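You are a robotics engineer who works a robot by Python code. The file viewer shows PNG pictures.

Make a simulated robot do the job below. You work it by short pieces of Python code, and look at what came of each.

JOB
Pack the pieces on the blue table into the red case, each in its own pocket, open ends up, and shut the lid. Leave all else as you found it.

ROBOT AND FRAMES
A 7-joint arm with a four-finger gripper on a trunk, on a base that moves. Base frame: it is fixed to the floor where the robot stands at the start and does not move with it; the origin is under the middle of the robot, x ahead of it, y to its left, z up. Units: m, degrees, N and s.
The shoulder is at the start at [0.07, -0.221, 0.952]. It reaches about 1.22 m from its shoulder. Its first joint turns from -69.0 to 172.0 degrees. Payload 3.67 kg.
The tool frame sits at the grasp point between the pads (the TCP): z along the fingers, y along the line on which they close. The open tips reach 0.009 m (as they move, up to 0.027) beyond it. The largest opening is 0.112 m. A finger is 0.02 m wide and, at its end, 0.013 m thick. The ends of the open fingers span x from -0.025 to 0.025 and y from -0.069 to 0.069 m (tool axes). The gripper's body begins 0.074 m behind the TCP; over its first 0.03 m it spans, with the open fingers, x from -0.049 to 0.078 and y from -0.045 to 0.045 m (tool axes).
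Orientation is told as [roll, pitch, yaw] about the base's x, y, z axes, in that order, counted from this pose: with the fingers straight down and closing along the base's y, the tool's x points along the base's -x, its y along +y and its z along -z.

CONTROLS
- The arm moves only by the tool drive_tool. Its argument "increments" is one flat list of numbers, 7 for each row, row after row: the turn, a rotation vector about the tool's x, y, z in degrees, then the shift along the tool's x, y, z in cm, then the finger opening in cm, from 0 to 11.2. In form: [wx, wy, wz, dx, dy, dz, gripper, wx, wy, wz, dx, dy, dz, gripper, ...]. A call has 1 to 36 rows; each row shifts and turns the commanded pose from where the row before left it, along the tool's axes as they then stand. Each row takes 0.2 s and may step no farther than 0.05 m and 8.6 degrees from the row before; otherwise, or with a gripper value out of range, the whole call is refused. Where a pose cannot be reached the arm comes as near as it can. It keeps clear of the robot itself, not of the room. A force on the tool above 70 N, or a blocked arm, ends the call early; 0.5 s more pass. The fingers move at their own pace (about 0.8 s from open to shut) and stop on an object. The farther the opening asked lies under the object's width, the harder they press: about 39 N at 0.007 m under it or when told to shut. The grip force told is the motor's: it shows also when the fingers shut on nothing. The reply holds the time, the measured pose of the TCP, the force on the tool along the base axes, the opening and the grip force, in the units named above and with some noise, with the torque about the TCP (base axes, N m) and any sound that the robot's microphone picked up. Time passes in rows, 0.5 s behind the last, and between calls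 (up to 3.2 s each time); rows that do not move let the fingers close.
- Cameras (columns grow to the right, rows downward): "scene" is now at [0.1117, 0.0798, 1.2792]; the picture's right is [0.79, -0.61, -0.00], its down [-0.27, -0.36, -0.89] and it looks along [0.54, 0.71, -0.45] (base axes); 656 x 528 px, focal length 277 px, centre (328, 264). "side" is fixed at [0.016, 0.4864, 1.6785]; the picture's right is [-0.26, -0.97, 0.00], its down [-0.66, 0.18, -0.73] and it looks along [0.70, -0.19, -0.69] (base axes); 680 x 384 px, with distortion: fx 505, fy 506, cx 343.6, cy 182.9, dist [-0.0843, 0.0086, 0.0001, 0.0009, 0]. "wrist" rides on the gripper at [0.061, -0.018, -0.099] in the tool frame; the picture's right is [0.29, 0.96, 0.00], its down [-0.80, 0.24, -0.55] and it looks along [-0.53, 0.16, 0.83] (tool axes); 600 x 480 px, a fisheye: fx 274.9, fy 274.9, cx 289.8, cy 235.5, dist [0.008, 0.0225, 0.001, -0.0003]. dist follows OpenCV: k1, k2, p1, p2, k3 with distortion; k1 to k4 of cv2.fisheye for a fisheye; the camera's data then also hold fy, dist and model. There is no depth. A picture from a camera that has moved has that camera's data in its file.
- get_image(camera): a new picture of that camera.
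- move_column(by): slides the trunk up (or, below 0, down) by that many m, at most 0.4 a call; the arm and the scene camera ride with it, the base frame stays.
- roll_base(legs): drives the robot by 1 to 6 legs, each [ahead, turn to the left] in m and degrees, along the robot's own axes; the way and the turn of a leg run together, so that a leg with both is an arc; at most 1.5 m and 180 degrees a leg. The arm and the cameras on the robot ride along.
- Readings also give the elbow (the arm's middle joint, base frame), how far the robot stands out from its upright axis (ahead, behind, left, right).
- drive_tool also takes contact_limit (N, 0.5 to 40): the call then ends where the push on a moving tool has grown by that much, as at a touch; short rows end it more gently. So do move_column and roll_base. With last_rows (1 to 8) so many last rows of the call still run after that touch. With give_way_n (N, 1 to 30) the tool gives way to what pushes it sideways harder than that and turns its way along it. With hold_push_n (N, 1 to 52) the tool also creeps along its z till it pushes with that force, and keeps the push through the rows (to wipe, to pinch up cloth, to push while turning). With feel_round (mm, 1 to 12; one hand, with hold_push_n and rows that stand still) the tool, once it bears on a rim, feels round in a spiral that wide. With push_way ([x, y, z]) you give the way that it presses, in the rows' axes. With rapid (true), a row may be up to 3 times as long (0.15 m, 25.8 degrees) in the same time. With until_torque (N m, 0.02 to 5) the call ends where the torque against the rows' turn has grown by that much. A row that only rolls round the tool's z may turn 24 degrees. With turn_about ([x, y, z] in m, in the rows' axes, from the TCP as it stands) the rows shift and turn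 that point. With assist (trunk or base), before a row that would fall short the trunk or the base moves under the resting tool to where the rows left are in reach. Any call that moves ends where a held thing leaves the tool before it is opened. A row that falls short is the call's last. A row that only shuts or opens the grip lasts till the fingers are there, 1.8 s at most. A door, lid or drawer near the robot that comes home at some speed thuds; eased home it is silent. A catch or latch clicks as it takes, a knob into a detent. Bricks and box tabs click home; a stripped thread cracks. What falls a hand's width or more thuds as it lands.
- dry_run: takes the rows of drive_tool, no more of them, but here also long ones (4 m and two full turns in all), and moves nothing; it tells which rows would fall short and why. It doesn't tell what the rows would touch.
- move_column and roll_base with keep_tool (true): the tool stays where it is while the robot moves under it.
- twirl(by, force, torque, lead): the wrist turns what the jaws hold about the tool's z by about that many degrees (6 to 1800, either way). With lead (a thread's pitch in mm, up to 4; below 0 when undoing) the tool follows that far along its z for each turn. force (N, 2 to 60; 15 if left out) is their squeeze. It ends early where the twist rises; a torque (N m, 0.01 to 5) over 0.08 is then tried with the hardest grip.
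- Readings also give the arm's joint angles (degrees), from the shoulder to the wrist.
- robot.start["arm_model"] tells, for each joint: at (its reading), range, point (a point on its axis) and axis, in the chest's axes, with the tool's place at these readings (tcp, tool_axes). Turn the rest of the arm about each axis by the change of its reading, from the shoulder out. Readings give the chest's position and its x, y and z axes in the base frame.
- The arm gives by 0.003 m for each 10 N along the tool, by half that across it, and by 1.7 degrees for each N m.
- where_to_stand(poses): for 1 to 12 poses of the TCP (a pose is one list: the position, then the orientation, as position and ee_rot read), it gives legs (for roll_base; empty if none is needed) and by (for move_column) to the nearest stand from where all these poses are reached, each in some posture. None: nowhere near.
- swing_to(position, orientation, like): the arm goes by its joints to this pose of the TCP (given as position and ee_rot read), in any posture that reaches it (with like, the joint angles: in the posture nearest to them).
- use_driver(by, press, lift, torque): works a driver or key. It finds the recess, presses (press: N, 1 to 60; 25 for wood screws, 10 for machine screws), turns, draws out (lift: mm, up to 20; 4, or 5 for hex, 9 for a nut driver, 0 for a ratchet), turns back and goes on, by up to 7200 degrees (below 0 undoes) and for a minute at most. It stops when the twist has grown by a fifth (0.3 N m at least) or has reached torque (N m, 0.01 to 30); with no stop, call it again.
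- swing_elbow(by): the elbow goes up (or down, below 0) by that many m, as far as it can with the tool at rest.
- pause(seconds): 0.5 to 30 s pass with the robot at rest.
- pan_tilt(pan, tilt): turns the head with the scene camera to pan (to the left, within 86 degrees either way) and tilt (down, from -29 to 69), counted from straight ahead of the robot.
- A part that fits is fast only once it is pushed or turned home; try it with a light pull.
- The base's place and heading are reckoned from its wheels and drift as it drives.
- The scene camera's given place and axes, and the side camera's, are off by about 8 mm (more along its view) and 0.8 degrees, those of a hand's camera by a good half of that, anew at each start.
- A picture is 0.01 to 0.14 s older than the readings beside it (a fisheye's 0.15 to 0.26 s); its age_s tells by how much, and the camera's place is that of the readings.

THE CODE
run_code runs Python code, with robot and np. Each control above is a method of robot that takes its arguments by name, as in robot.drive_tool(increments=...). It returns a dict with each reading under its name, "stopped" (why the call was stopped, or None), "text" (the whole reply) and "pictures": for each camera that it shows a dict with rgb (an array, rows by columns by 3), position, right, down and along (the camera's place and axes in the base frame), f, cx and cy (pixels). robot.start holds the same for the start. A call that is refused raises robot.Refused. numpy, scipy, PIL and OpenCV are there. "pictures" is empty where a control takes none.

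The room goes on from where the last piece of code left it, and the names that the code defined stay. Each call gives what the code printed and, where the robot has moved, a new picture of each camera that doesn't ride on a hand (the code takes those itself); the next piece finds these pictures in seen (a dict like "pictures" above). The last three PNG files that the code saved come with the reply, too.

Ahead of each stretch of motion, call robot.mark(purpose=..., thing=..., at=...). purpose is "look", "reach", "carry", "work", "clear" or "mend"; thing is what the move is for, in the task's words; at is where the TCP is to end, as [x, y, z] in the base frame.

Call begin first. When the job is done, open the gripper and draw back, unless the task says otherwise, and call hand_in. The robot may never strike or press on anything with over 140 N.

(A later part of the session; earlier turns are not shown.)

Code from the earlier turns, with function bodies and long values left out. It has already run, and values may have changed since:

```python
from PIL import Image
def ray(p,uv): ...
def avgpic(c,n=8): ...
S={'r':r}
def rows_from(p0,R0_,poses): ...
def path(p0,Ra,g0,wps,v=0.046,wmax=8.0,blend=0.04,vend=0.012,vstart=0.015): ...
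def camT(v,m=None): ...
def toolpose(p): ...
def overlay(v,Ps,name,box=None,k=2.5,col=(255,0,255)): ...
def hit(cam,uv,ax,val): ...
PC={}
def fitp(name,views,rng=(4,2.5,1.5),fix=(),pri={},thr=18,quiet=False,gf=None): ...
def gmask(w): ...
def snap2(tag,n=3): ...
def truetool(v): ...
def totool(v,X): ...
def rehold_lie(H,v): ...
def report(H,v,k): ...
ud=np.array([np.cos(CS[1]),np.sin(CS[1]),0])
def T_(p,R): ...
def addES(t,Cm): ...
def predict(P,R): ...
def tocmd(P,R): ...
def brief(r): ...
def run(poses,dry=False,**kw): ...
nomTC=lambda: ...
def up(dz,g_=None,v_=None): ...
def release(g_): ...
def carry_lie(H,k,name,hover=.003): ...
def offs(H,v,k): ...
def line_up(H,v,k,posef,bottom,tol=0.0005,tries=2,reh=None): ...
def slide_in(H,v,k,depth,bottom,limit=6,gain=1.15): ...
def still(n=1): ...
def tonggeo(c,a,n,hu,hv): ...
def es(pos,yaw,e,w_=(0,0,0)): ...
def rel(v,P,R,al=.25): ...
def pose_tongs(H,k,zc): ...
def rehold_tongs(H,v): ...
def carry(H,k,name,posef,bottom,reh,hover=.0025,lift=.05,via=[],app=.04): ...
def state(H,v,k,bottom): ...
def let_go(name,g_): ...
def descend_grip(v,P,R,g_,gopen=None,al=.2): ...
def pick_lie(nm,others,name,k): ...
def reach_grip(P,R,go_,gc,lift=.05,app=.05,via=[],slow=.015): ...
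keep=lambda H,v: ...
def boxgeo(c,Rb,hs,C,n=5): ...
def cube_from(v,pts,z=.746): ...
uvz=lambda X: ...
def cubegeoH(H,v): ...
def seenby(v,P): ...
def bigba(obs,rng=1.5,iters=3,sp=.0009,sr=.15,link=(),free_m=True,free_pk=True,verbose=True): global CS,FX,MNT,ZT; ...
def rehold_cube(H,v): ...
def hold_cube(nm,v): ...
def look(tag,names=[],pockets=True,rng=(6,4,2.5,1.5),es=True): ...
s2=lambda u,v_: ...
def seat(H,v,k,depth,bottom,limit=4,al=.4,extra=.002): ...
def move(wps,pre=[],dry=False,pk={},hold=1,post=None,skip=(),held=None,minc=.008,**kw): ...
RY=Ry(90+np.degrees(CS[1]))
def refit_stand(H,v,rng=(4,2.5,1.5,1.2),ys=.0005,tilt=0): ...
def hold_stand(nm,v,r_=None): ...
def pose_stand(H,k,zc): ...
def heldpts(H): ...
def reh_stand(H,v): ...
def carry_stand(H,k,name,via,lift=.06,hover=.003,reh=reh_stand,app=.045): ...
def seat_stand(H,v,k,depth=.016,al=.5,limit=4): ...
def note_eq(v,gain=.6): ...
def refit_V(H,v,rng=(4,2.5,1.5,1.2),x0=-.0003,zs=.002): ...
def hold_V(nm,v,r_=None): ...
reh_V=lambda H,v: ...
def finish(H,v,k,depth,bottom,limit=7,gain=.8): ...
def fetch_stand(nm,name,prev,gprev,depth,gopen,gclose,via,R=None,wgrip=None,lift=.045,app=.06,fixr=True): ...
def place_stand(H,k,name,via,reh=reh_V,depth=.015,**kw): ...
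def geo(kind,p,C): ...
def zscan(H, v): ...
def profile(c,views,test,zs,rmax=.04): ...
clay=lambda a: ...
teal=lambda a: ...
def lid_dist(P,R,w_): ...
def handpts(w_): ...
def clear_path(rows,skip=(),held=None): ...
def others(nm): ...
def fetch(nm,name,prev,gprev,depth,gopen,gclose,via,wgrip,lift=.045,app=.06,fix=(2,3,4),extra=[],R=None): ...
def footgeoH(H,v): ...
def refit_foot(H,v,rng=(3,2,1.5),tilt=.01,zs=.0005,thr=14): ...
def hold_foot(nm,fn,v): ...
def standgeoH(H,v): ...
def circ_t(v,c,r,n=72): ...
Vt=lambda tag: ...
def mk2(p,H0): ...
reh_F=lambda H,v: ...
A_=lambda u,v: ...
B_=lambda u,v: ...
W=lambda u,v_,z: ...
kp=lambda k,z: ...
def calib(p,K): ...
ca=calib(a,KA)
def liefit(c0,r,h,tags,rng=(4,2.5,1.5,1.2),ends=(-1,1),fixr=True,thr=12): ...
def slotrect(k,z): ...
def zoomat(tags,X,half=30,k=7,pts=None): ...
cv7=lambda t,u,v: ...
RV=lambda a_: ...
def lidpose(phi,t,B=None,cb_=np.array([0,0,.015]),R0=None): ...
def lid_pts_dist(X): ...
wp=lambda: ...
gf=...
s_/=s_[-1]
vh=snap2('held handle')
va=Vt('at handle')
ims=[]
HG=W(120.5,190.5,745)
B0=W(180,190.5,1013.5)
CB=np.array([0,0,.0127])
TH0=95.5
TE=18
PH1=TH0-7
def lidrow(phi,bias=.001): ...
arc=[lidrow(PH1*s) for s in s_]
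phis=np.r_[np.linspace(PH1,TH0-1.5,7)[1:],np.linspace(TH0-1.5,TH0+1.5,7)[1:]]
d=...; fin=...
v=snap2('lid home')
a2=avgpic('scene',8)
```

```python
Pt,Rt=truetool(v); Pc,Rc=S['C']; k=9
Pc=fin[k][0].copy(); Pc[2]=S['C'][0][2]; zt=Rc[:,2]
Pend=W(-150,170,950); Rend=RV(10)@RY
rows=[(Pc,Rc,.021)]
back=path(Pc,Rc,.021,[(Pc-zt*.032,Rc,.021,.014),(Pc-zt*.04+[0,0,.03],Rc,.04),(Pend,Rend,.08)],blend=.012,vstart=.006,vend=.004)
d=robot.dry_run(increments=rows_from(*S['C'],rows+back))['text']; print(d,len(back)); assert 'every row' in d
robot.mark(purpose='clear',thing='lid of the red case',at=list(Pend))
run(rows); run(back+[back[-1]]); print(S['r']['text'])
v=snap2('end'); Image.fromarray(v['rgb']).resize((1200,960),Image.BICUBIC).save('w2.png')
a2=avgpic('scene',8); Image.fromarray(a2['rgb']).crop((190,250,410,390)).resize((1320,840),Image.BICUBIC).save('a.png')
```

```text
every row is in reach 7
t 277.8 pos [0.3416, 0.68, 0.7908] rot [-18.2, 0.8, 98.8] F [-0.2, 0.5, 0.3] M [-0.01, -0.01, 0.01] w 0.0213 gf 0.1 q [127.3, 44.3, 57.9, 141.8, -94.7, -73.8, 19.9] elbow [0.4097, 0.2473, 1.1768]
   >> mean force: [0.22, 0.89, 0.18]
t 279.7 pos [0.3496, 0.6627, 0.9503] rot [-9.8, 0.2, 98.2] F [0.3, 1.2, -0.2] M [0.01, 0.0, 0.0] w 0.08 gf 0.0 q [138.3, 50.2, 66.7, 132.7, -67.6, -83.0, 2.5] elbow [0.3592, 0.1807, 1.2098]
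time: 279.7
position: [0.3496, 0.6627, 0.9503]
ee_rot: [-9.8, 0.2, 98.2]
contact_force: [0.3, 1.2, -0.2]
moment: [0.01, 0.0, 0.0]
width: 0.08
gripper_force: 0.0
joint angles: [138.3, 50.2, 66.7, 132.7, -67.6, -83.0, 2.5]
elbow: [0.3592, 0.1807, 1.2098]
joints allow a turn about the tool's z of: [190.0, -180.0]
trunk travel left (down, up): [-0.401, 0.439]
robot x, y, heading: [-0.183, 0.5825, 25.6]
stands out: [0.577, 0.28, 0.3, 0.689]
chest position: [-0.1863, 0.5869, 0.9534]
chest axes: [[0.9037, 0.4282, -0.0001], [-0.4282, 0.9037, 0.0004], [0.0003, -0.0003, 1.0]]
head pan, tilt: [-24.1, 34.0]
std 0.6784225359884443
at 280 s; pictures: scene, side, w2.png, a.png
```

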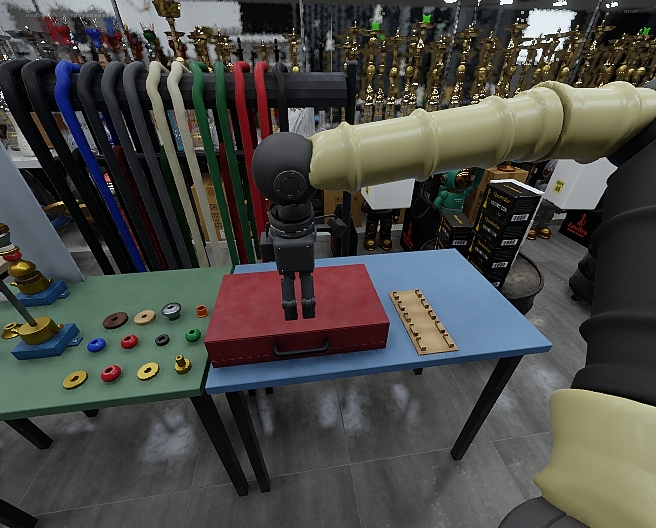

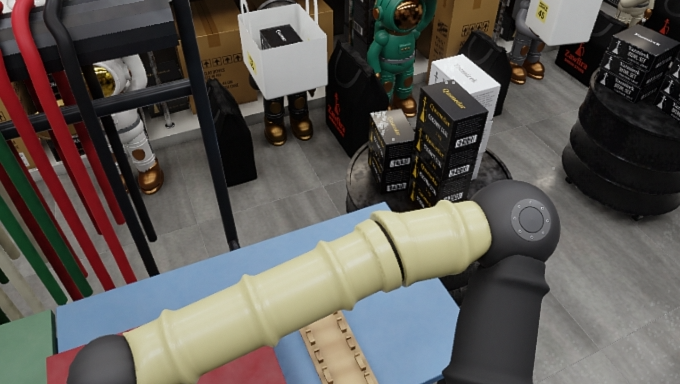

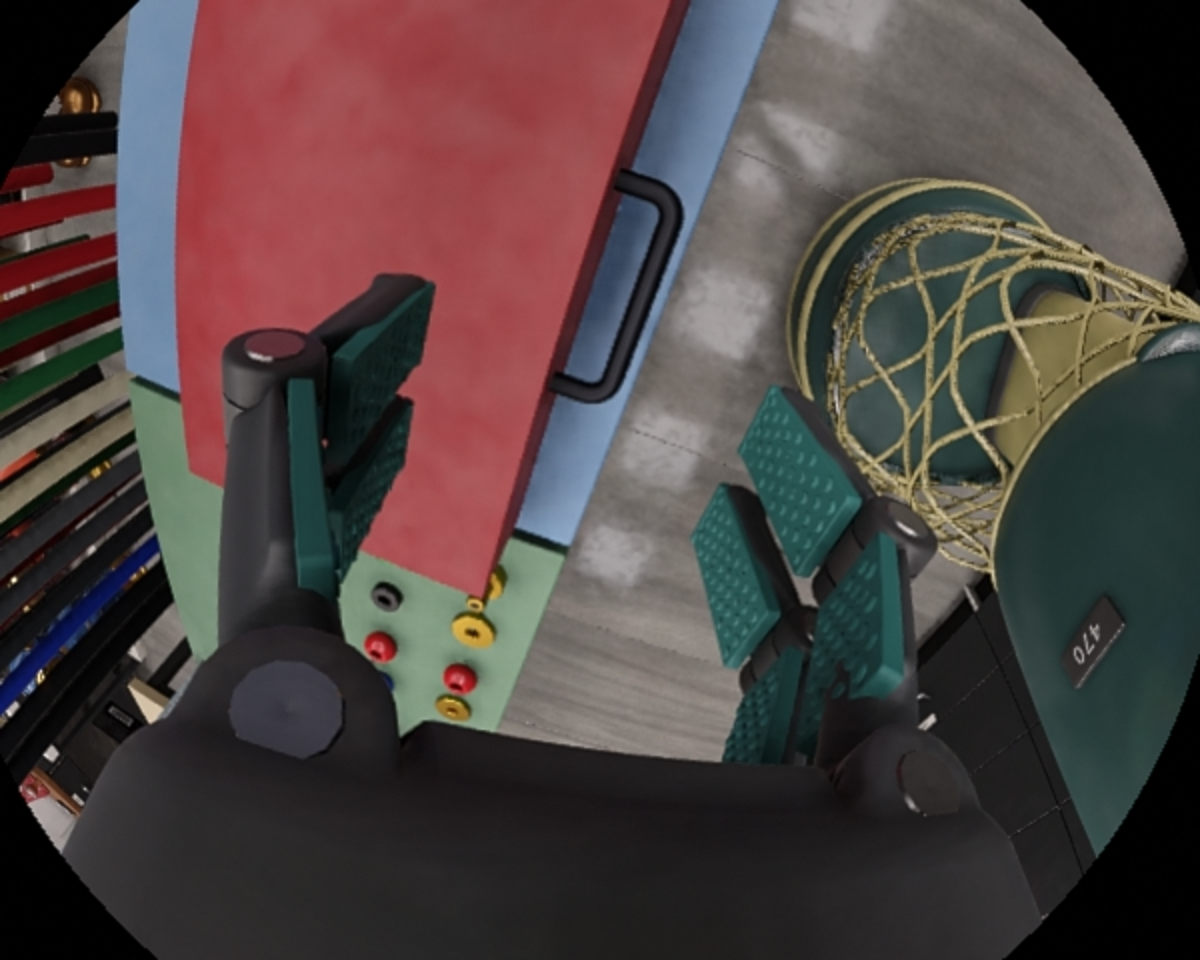

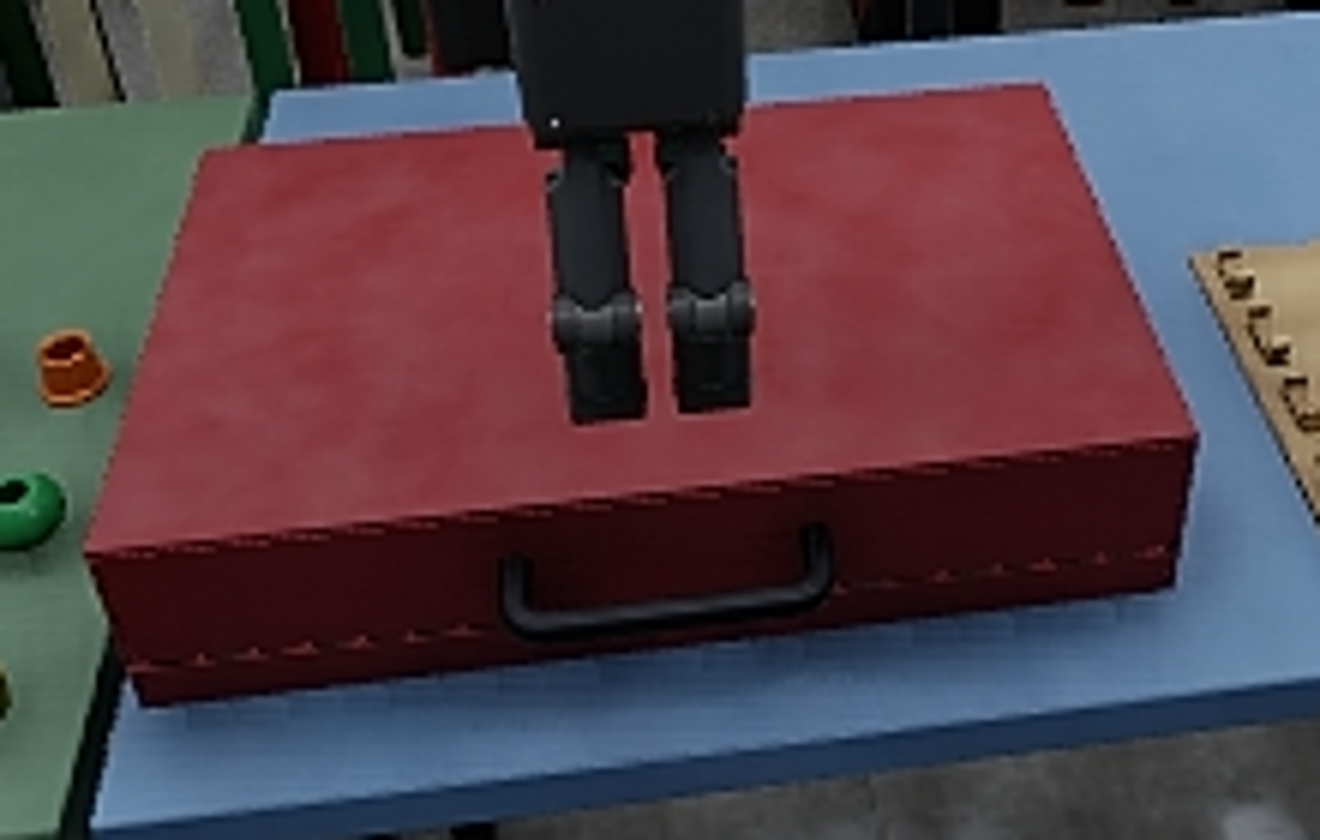

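```python
C6=lambda u,v_:((u+.5)/6-.5+190,(v_+.5)/6-.5+250)
def onu(p,uv,u0):
    d=ray(p,uv)[0]; o_=np.array(p['position']); return o_+d*((W(u0,0,0)-o_)@ud/(d@ud))
for n_,uv,u0 in [('front L',(84,552),-122),('front R',(1197,433),-122),('back L',(204,152),118),('back R',(1044,84),118),('seam L',(130,668),-122),('seam R',(1178,551),-122)]: print(n_,uvz(onu(ca,C6(*uv),u0)))
print('wrist: front L corner',uvz(hit(camT(v),[(487/2,593/2)],2,.806)[0]),'back L corner',uvz(hit(camT(v),[(190/2,470/2)],2,.806)[0]))
```

```text
front L [-122.   375.   805.9]
front R [-122.   -24.1  808.6]
back L [118.  376.6 805.6]
back R [118.  -24.2 807. ]
seam L [-122.   374.1  742.8]
seam R [-122.   -24.2  743.9]
wrist: front L corner [-123.6  372.6  806. ] back L corner [119.2 376.8 806. ]
at 280 s; pictures: none, as the robot has not moved
```

Request:
hand_in()

```text
Handed in.
```

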